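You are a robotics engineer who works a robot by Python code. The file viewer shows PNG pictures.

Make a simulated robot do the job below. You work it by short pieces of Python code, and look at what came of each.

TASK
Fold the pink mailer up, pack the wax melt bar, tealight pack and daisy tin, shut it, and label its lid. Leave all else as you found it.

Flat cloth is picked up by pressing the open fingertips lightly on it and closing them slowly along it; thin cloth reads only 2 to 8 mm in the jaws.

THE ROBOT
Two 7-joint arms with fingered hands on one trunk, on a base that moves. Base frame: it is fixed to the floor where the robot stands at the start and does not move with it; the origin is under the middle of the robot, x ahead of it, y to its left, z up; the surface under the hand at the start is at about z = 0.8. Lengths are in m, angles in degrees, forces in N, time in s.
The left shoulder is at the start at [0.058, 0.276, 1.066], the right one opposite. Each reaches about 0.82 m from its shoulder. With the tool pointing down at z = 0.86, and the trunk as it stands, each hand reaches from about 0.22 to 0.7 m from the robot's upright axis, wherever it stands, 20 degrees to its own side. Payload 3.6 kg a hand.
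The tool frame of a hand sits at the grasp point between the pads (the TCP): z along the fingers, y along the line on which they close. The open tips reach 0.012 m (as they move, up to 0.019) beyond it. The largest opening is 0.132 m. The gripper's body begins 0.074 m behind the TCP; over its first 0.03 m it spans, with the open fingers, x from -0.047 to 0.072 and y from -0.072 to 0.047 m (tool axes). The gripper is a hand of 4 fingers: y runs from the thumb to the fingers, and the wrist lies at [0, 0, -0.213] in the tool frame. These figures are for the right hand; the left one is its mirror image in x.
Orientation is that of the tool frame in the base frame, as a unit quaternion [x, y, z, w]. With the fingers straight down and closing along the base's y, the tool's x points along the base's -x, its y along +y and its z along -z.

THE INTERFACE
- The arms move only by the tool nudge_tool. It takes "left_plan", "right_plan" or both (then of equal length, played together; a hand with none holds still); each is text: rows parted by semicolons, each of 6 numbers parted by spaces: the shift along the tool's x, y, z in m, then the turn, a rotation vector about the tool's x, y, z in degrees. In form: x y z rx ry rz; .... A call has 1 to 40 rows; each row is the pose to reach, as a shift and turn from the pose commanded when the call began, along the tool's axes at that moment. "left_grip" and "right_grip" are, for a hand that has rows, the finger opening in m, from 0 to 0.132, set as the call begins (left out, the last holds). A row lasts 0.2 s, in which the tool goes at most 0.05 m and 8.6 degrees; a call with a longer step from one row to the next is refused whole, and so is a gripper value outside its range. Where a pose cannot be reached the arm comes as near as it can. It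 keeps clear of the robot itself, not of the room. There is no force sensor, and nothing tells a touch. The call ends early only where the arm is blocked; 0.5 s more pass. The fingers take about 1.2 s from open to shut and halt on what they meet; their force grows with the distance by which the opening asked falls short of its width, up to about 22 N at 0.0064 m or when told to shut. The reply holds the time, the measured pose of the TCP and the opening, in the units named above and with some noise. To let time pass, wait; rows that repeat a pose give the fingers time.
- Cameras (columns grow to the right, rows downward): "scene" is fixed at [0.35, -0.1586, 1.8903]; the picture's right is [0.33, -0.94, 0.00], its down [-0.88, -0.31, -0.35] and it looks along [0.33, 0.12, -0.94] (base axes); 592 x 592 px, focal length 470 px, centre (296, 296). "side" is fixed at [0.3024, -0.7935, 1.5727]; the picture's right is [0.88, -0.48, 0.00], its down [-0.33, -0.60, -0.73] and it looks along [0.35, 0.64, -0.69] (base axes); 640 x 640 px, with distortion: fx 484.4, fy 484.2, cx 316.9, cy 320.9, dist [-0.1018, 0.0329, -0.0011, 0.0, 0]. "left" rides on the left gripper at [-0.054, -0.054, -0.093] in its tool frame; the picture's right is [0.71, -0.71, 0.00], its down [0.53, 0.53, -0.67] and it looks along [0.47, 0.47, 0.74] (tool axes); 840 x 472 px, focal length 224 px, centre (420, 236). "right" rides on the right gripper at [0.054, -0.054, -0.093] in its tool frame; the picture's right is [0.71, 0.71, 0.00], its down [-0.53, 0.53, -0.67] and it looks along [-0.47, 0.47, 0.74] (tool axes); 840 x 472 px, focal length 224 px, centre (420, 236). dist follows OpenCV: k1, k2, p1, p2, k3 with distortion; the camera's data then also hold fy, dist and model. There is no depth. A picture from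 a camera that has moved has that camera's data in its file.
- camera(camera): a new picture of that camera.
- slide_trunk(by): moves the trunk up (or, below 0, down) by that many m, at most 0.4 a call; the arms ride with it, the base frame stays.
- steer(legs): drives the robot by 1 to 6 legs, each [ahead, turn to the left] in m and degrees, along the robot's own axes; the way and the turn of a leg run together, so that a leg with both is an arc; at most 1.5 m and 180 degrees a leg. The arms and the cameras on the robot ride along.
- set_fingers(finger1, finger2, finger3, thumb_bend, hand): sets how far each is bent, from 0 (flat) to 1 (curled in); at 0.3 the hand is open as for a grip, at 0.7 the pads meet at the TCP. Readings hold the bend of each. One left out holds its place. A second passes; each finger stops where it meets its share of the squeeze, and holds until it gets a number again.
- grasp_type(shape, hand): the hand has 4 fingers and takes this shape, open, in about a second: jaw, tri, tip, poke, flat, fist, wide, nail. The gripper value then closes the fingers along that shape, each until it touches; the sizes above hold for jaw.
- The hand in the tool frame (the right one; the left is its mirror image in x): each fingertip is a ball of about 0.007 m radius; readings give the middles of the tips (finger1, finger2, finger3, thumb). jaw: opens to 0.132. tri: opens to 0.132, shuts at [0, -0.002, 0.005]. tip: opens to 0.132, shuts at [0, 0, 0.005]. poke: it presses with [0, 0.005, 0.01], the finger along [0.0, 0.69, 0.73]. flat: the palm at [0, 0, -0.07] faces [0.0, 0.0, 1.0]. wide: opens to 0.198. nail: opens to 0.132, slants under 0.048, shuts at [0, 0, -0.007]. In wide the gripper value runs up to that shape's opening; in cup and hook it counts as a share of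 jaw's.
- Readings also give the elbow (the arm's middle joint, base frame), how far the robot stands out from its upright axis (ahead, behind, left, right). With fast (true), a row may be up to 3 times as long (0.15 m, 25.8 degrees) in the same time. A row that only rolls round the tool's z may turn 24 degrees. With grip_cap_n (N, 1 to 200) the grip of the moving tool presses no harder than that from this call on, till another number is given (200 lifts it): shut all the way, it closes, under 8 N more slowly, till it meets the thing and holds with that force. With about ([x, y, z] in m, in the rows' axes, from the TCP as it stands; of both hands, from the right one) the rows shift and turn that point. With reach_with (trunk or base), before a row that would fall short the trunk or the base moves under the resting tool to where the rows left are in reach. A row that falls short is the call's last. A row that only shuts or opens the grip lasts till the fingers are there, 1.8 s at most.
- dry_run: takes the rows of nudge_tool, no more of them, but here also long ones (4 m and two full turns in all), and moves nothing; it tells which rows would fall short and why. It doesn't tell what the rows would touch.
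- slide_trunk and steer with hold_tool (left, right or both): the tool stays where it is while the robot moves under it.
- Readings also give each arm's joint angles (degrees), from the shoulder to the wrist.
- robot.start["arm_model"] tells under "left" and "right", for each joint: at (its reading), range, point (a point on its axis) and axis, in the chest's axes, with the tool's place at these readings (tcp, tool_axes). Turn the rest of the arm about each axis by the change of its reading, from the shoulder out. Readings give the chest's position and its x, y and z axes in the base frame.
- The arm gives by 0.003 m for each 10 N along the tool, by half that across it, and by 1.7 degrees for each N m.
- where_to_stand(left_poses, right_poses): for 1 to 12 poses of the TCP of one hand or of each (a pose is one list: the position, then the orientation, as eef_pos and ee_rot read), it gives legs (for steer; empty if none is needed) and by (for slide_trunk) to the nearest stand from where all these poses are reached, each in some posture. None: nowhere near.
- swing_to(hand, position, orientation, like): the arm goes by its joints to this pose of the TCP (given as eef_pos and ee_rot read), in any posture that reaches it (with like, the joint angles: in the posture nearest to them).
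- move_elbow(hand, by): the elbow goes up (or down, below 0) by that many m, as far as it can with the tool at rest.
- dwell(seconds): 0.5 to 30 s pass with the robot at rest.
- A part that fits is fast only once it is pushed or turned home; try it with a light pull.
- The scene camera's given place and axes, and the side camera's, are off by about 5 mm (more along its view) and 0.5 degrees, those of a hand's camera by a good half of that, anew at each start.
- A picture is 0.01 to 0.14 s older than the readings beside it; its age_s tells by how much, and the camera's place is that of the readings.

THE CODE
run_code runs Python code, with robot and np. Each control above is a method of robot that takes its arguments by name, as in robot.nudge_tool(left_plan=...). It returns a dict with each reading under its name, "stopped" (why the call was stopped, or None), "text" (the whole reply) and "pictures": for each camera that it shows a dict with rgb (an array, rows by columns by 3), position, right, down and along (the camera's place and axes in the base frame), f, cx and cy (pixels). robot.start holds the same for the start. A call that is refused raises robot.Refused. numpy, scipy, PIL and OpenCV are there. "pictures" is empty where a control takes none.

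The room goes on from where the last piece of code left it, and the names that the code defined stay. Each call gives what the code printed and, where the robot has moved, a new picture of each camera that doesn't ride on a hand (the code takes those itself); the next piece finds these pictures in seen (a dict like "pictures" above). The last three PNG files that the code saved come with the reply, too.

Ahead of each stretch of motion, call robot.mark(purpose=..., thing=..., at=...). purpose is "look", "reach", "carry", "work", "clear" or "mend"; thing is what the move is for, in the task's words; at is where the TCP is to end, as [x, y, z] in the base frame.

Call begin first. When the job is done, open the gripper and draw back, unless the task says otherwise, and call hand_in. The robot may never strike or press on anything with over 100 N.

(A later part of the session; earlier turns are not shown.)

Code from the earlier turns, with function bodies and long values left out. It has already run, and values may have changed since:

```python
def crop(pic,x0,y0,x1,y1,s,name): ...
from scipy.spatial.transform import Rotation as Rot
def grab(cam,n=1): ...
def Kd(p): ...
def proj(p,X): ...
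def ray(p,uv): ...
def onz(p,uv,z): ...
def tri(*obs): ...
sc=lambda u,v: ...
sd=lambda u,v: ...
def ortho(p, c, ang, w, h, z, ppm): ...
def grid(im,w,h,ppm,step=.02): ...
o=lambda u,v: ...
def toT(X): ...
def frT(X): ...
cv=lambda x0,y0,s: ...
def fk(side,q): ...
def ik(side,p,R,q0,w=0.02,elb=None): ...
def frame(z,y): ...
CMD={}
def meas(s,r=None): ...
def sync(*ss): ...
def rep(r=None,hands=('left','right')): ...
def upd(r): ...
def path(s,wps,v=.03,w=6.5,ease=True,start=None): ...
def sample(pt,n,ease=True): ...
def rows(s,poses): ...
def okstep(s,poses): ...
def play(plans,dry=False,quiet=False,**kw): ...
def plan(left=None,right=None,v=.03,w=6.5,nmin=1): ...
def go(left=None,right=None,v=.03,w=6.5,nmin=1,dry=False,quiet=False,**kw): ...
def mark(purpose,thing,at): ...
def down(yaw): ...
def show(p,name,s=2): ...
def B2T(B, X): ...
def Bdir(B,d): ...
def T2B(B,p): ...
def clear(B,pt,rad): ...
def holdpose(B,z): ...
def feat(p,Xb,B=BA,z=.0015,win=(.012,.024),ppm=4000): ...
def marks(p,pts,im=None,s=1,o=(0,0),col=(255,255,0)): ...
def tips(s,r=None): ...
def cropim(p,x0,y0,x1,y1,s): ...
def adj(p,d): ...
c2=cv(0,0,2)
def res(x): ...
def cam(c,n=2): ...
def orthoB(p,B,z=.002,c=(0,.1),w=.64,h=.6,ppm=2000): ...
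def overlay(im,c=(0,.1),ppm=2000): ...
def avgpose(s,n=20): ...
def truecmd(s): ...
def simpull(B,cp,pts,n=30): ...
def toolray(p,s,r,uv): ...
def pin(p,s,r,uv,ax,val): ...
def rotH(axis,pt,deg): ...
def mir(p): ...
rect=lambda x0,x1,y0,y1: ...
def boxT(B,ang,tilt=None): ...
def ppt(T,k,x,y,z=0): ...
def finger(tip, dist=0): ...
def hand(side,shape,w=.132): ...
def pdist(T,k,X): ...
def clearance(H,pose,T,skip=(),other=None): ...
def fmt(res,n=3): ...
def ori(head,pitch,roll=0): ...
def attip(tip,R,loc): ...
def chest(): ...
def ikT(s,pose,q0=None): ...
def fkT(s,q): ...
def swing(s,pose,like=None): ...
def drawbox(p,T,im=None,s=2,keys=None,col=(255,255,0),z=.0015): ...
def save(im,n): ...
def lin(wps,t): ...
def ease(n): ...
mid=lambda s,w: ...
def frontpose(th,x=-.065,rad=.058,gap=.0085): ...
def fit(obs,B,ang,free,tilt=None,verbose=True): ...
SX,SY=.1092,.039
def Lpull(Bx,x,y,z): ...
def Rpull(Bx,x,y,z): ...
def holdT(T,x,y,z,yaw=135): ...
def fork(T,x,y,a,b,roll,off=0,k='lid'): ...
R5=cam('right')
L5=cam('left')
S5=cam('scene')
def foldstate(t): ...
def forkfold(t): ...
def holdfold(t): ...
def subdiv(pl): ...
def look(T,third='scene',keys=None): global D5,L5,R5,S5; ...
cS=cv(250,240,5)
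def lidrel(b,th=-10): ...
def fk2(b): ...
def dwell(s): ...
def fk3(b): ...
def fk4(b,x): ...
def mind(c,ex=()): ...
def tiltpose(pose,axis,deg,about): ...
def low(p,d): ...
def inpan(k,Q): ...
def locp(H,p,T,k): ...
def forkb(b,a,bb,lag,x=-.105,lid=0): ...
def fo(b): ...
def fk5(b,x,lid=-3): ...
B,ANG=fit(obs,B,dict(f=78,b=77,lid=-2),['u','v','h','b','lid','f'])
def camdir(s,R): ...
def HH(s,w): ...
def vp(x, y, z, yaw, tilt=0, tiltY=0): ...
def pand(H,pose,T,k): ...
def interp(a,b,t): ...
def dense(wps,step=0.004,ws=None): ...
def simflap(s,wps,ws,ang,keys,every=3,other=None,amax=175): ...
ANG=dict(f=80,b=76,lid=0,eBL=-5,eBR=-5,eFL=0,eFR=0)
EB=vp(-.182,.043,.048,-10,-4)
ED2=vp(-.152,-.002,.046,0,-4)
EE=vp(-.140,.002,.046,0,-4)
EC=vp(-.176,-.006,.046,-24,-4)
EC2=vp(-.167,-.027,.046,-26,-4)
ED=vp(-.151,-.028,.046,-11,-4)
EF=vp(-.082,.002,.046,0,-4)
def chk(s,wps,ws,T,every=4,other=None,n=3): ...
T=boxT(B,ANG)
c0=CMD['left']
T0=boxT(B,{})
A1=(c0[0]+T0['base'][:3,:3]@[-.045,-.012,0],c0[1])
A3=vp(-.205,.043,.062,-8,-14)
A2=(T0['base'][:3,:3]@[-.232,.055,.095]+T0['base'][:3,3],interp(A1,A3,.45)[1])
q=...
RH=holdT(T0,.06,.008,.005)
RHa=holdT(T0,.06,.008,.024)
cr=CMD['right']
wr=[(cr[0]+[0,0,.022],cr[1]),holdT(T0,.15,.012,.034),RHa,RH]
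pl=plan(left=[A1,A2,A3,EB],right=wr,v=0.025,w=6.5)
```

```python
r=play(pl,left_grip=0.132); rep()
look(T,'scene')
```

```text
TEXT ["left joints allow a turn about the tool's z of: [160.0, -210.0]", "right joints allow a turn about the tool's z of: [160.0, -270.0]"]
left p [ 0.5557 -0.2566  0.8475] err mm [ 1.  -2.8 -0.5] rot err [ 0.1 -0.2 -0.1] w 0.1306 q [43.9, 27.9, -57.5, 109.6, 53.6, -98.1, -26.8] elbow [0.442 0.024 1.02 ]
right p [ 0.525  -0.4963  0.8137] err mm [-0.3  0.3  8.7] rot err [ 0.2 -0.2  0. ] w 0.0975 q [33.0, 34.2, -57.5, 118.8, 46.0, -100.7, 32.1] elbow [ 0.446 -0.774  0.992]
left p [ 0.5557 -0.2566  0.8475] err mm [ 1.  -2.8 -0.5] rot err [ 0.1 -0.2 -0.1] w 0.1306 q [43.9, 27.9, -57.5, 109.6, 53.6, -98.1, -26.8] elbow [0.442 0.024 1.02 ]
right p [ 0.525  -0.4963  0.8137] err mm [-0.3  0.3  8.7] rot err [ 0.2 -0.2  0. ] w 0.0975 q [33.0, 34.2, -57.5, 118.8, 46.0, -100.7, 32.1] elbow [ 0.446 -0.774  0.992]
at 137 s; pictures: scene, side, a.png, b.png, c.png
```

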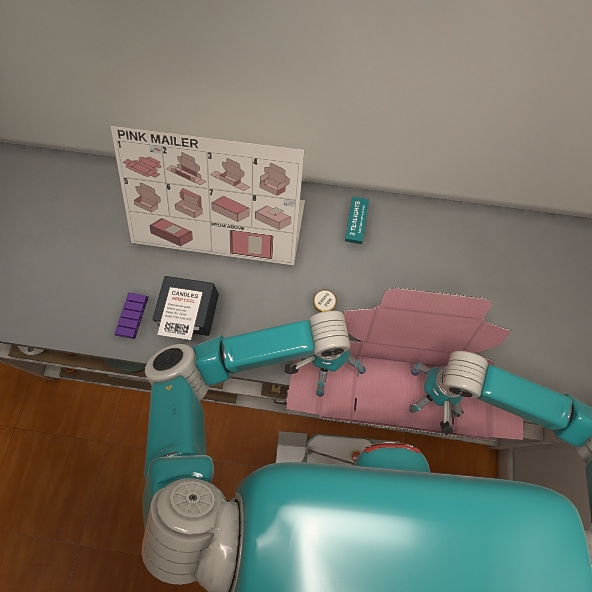

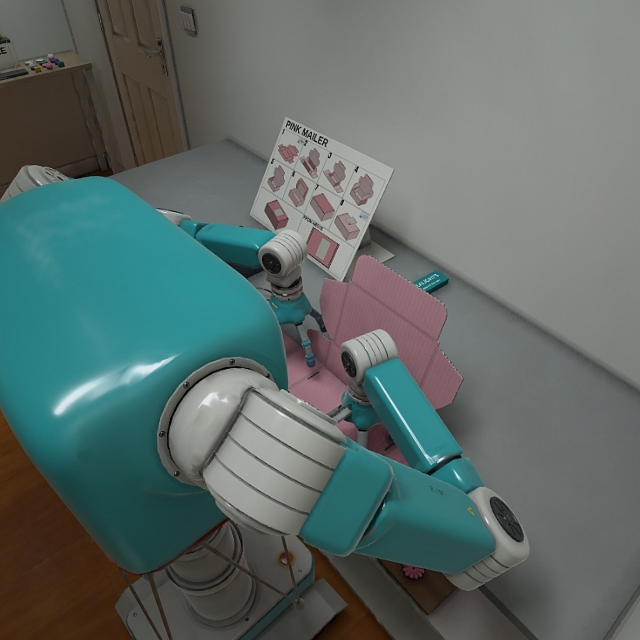

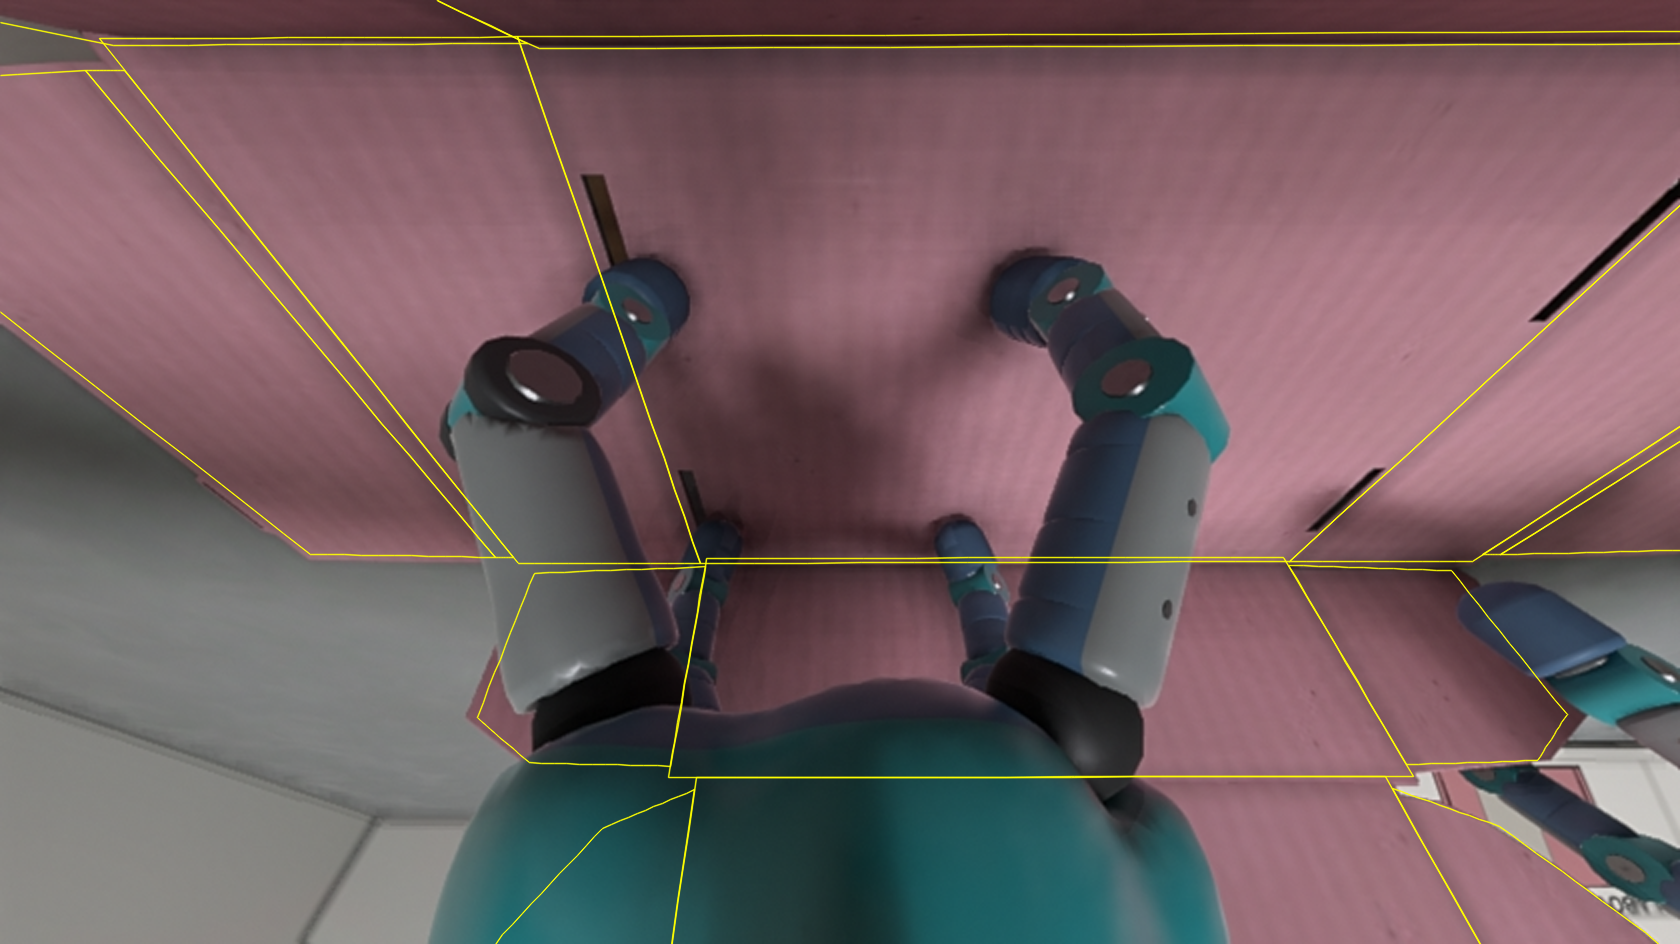

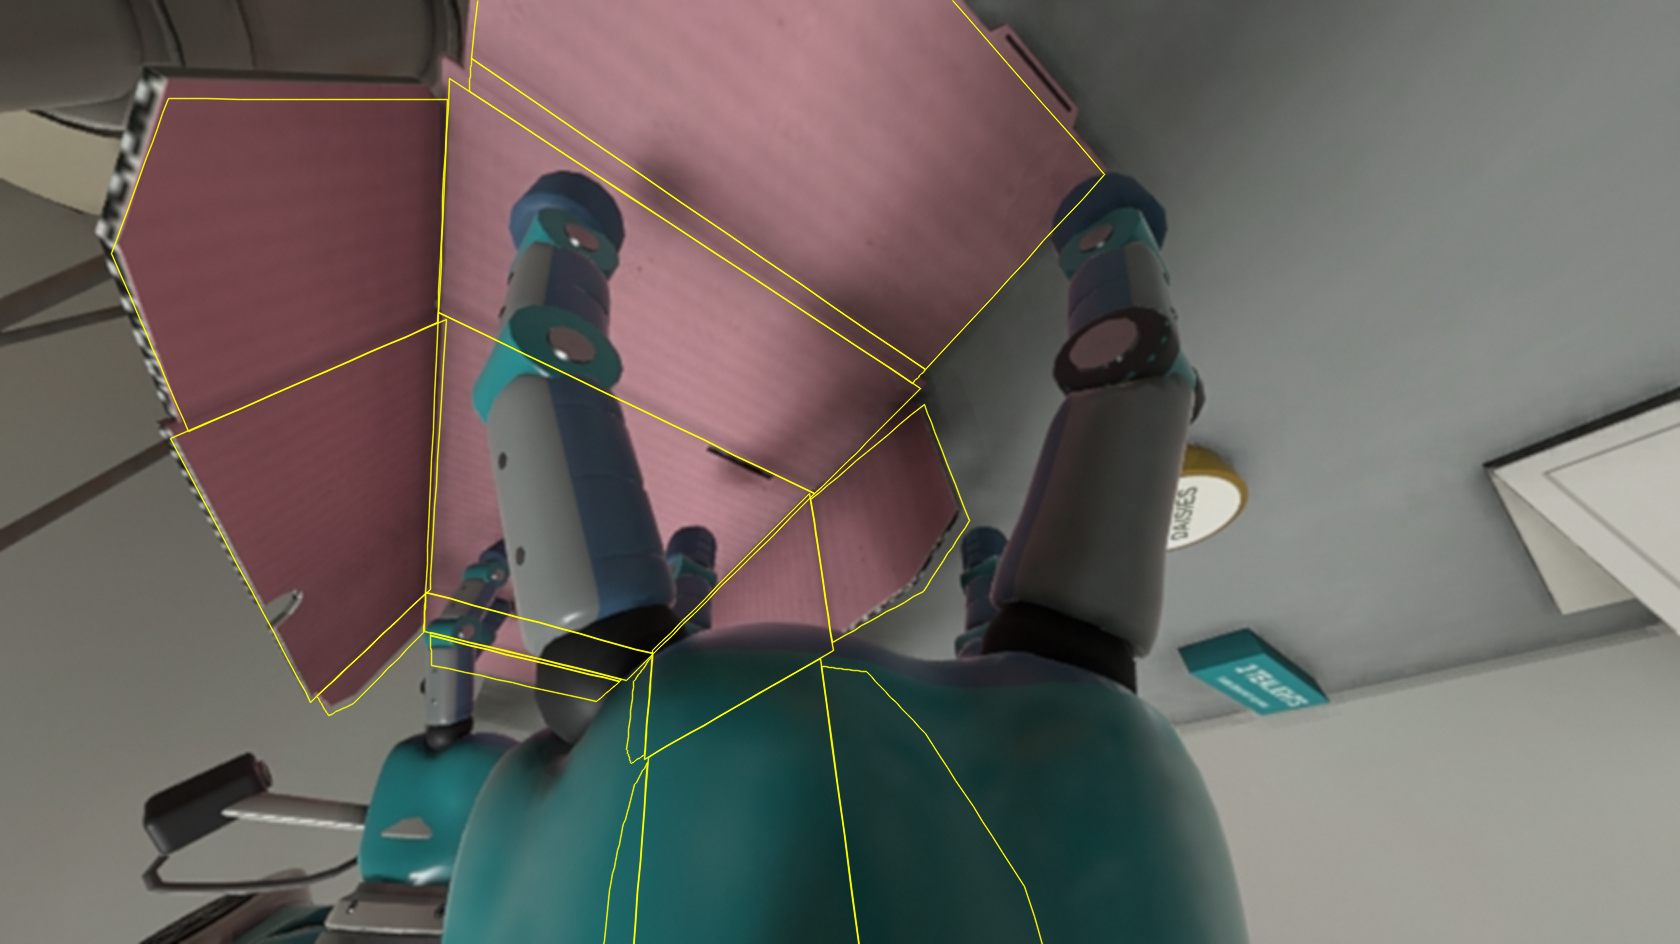

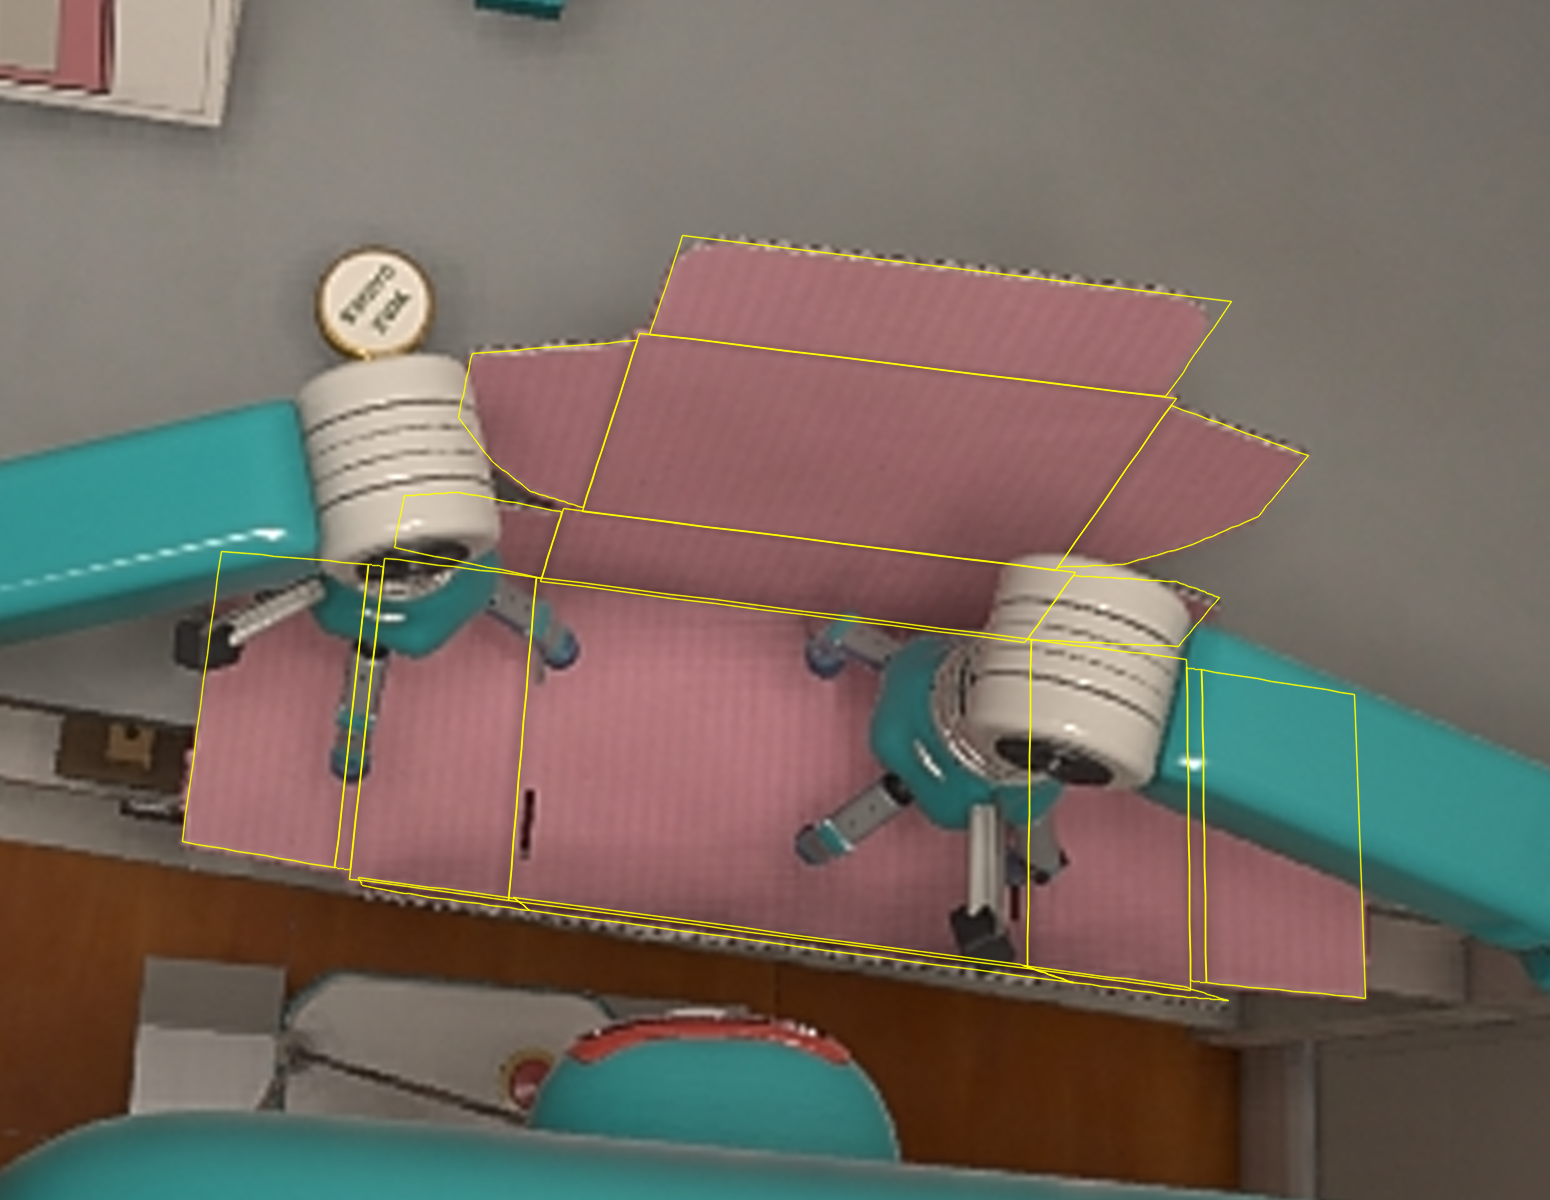

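```python
ANG.update(eBL=0,eBR=0,f=79)
EC=vp(-.179,-.006,.046,-26,-4)
EC2=vp(-.171,-.030,.046,-28,-4)
ED=vp(-.152,-.031,.046,-12,-4)
mark('work','left ears of the pink mailer',EF[0])
r=go(left=[EC,EC2,ED,ED2],v=0.014,w=5); rep()
T=boxT(B,dict(ANG,eBL=44,eFL=35)); look(T,'scene')
```

```text
TEXT ["left joints allow a turn about the tool's z of: [180.0, -190.0]"]
left p [ 0.5105 -0.2852  0.8449] err mm [ 0.  -0.3 -1.1] rot err [ 0.   0.4 -0.7] w 0.1303 q [42.4, 23.8, -61.4, 114.3, 50.8, -100.9, -9.7] elbow [0.437 0.005 1.004]
left p [ 0.5105 -0.2852  0.8449] err mm [ 0.  -0.3 -1.1] rot err [ 0.   0.4 -0.7] w 0.1303 q [42.4, 23.8, -61.4, 114.3, 50.8, -100.9, -9.7] elbow [0.437 0.005 1.004]
right p [ 0.5268 -0.4964  0.8153] err mm [ 1.4  0.2 10.3] rot err [ 0.3 -0.3  0.8] w 0.1025 q [33.1, 34.2, -57.5, 118.9, 46.2, -100.6, 31.4] elbow [ 0.447 -0.772  0.993]
at 140 s; pictures: scene, side, a.png, b.png, c.png
```

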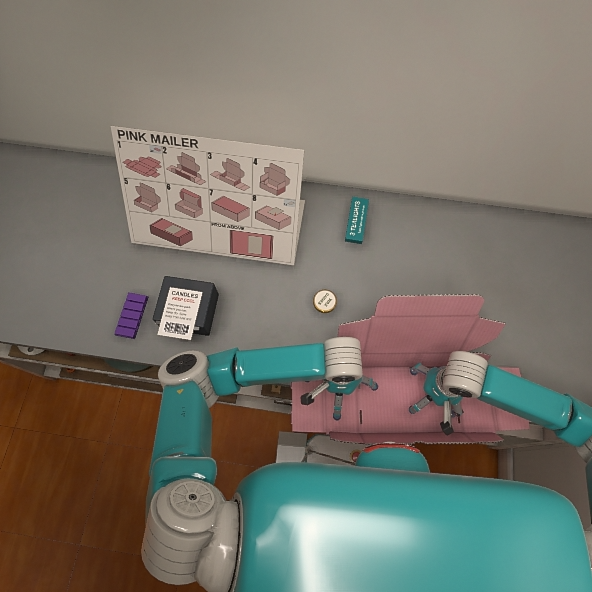

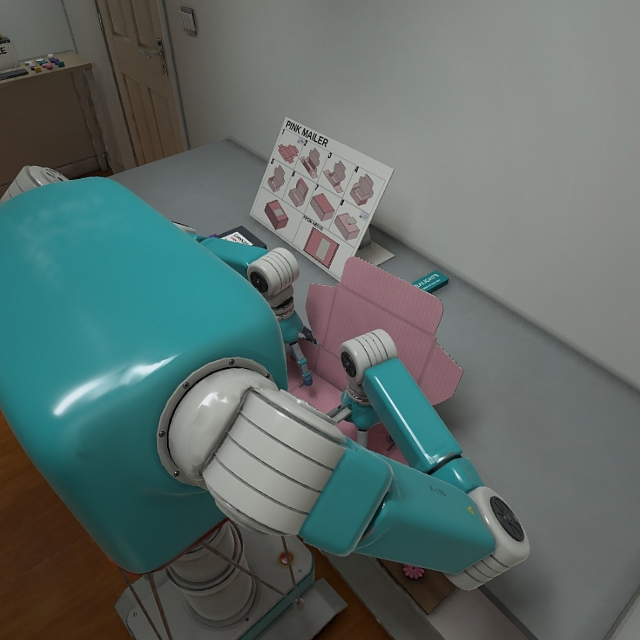

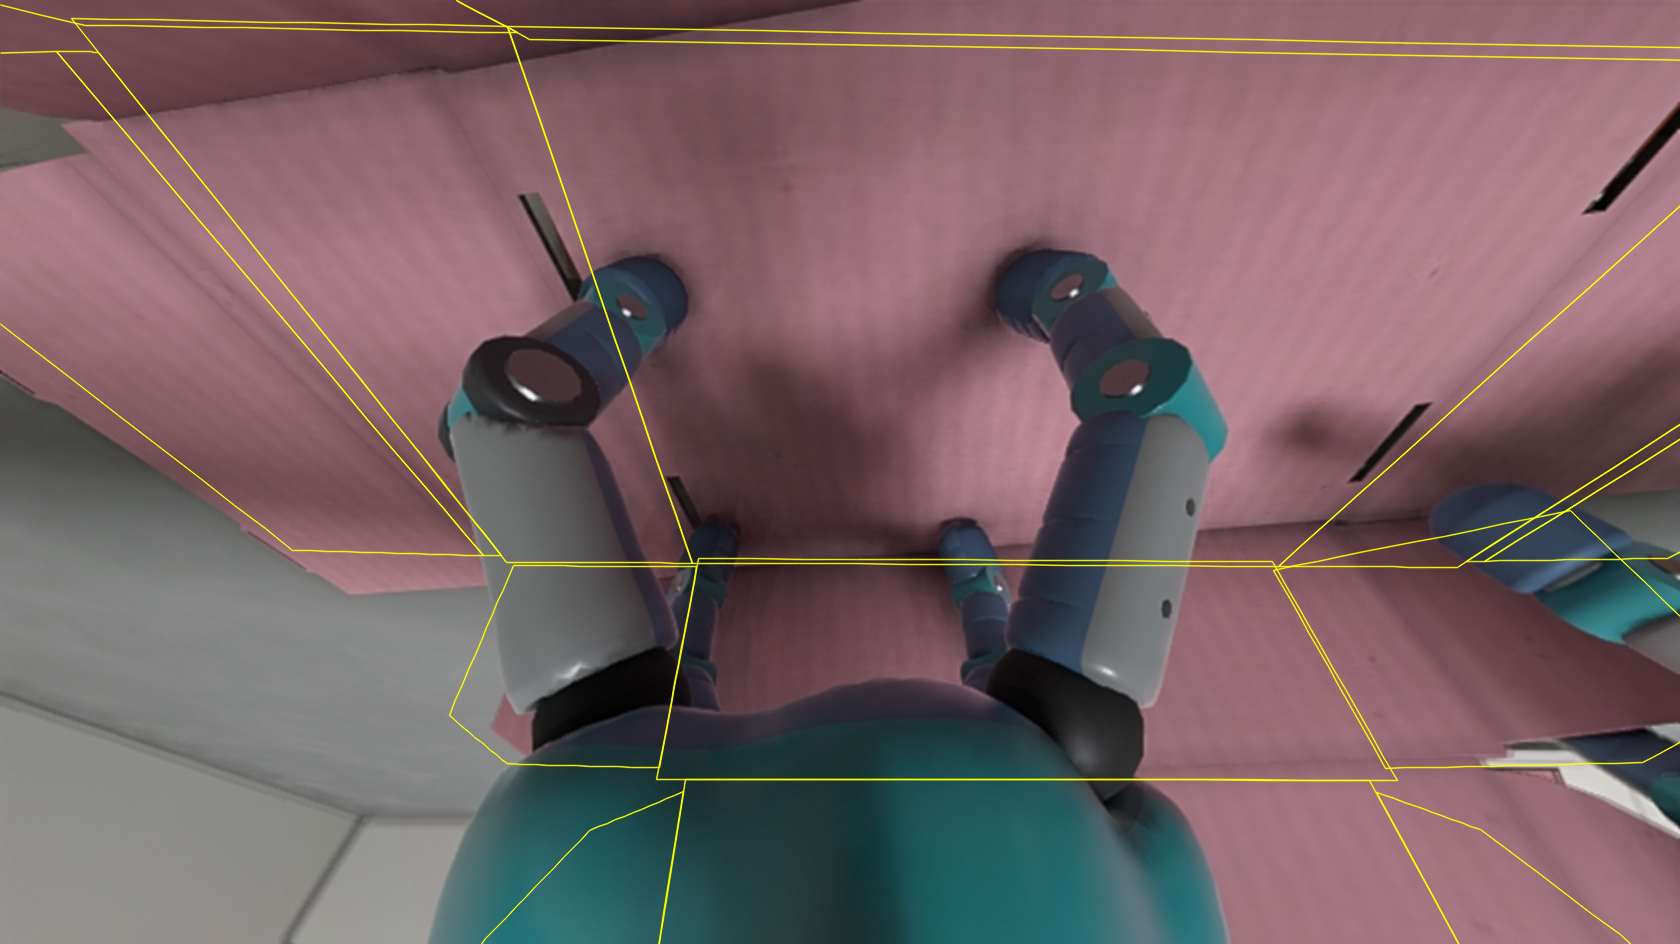

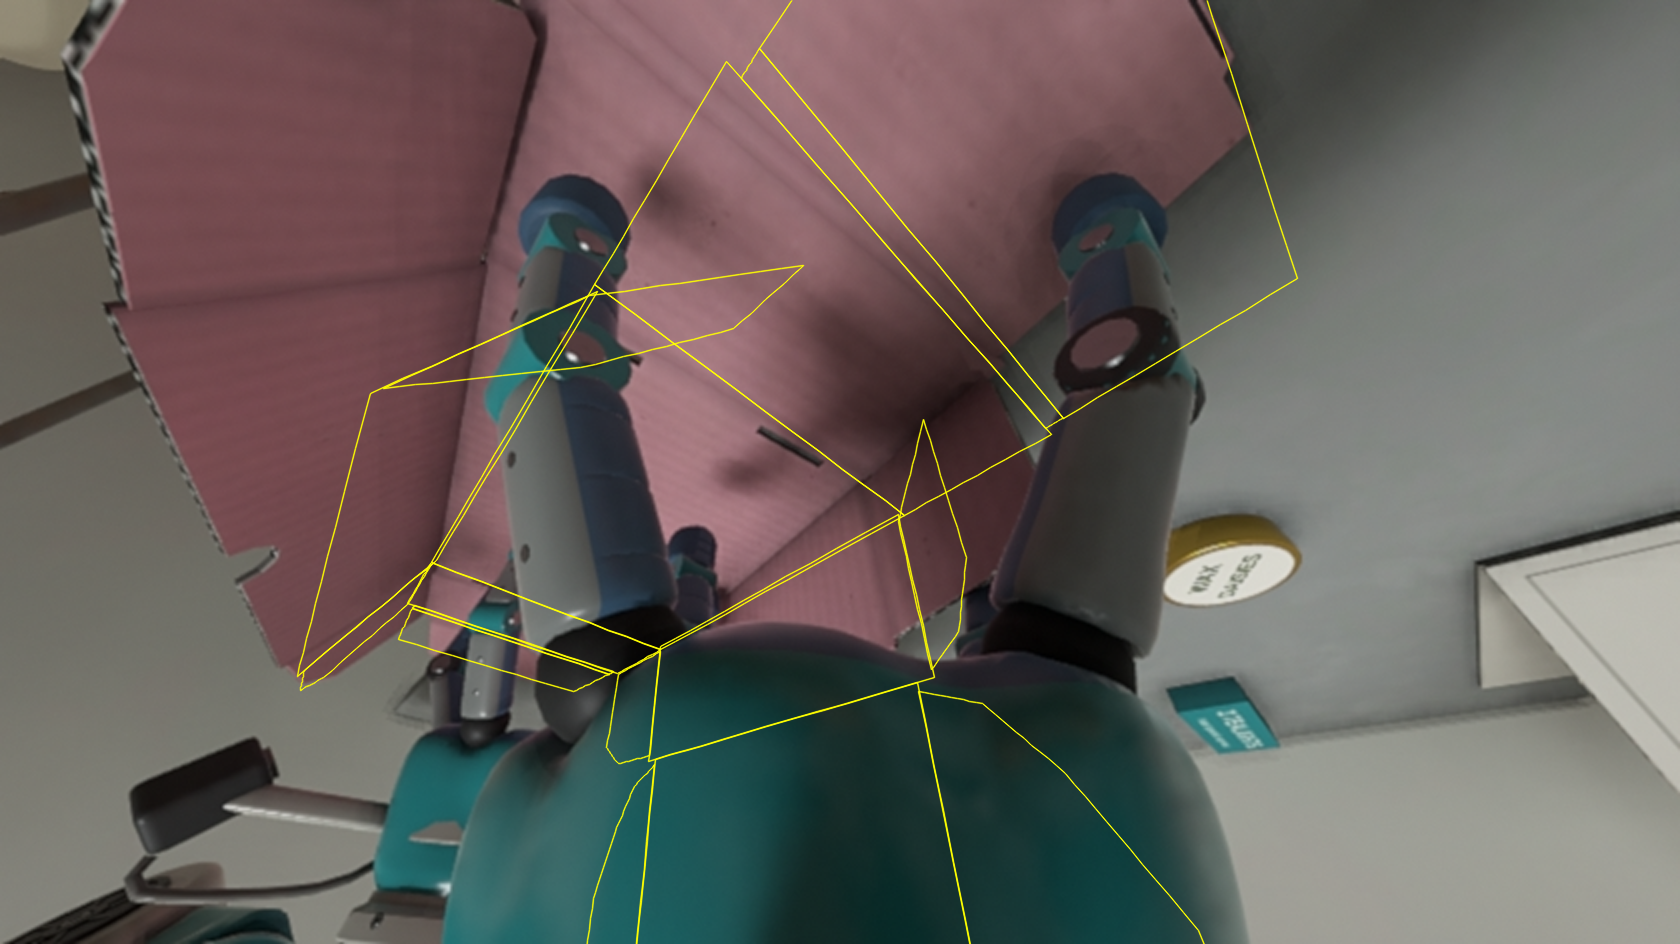

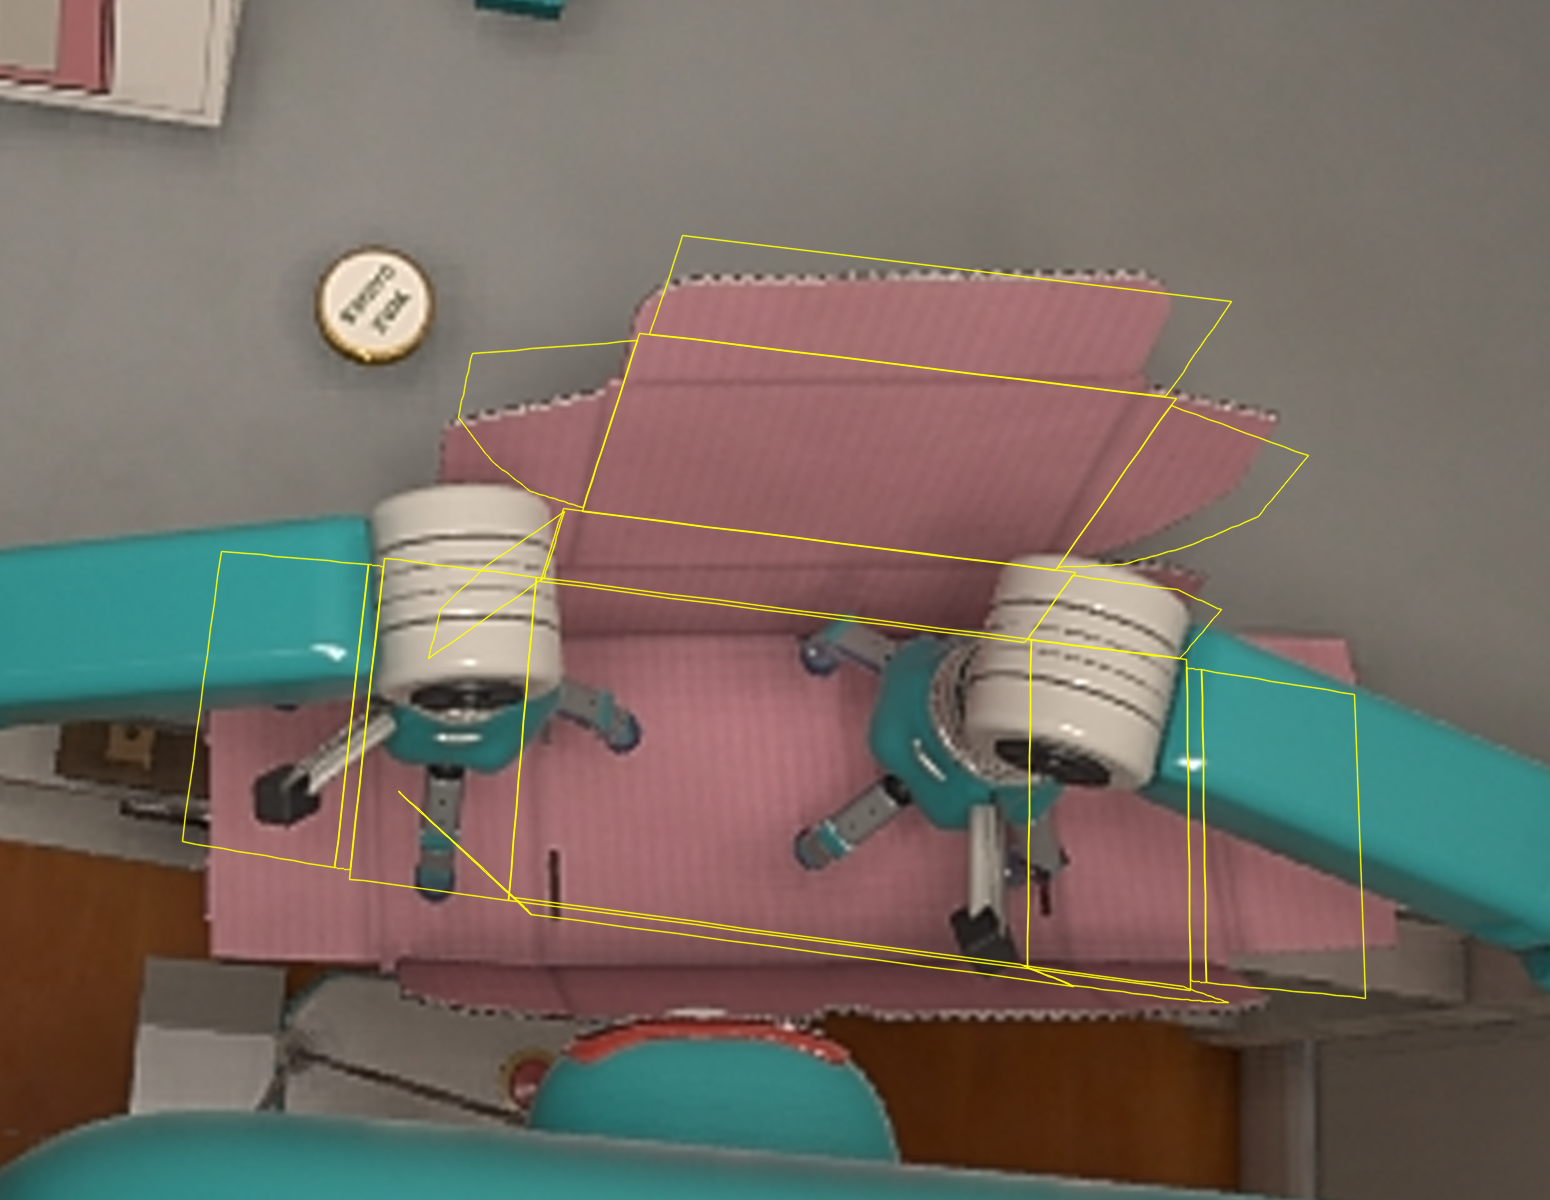

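```python
L9,R9,S9=L5,R5,S5
obs=[(L9,'base',(-SX,0.039),c2(790,446)),(L9,'iL',(-0.262615,0.067388),c2(1248,140)),
     (R9,'iR',(0.262615,0.067388),c2(345,594)),(R9,'base',(-SX,0.039),c2(1391,442)),(R9,'oR',(0.186308,-0.0739286),c2(62,125)),
     (S9,'iL',(-0.262615,-0.067388),cS(213,955)),(S9,'iR',(0.262615,-0.067388),cS(1393,943)),(S9,'iR',(0.262615,0.067388),cS(1346,641)),
     (S9,'base',(-SX,-0.039),cS(554,884)),
     (S9,'wL',(-0.166488,0.260633),cS(445,428)),(S9,'wR',(0.166488,0.260633),cS(1277,418)),(R9,'b',(-0.1124785,0.144686),c2(1505,757)),
     (S9,'f',[(-0.11,-0.1447),(0.11,-0.1447)],cS(620,1017)),(S9,'f',[(-0.11,-0.1447),(0.11,-0.1447)],cS(1050,1016)),(L9,'f',(-0.1124785,-0.144686),c2(112,305)),
     (L9,'eFL',(-0.15856,-0.140722),c2(78,62)),(L9,'eFL',(-0.182344,-0.077298),c2(530,10)),
     (L9,'eBL',(-0.182344,0.077298),c2(990,380))]
Bn,An=fit(obs,[0.50,-0.44,8],dict(f=65,b=76,lid=0,eFL=0,eBL=10),['u','v','h','b','lid','f','eFL','eBL'])
print(Bn,An)
T=boxT(Bn,An); look(T,'side')
print([(round(x[0]),str(x[1]),x[2]) for x in clearance(HH('left',.13),meas('left'),T)[:6]])
```

```text
{'u': np.float64(505.4), 'v': np.float64(-444.2), 'h': np.float64(9.2), 'b': np.float64(76.5), 'lid': np.float64(-1.7), 'f': np.float64(67.6), 'eFL': np.float64(1.8), 'eBL': np.float64(1.1)} res [ 0.6  1.8 -1.2 -1.8  1.1 -3.2 -1.1  0.   1.2 -0.1 -1.3 -1.1  0.3 -0.5 -1.7  0.  -0.6 -0.2 -0.  -0.7  0.5  0.6 -0.5 -0.8 -1.   0.1 -0.6  2.1 -1.4  0.3 -0.3
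  0.4 -0.   0.1]
[ 0.5054 -0.4442  9.179 ] {'f': np.float64(67.60248112677044), 'b': np.float64(76.46860859021855), 'lid': np.float64(-1.744020835980779), 'eFL': np.float64(1.8067656294462455), 'eBL': np.float64(1.1433030010761922)}
[(-1, 'f3m', 'eBL'), (2, 'f3p', 'wL'), (25, 'thtip', 'iL'), (26, 'f3m', 'b'), (28, 'thtip', 'table'), (30, 'f1tip', 'oL')]
at 140 s; pictures: a.png, b.png, c.png
```

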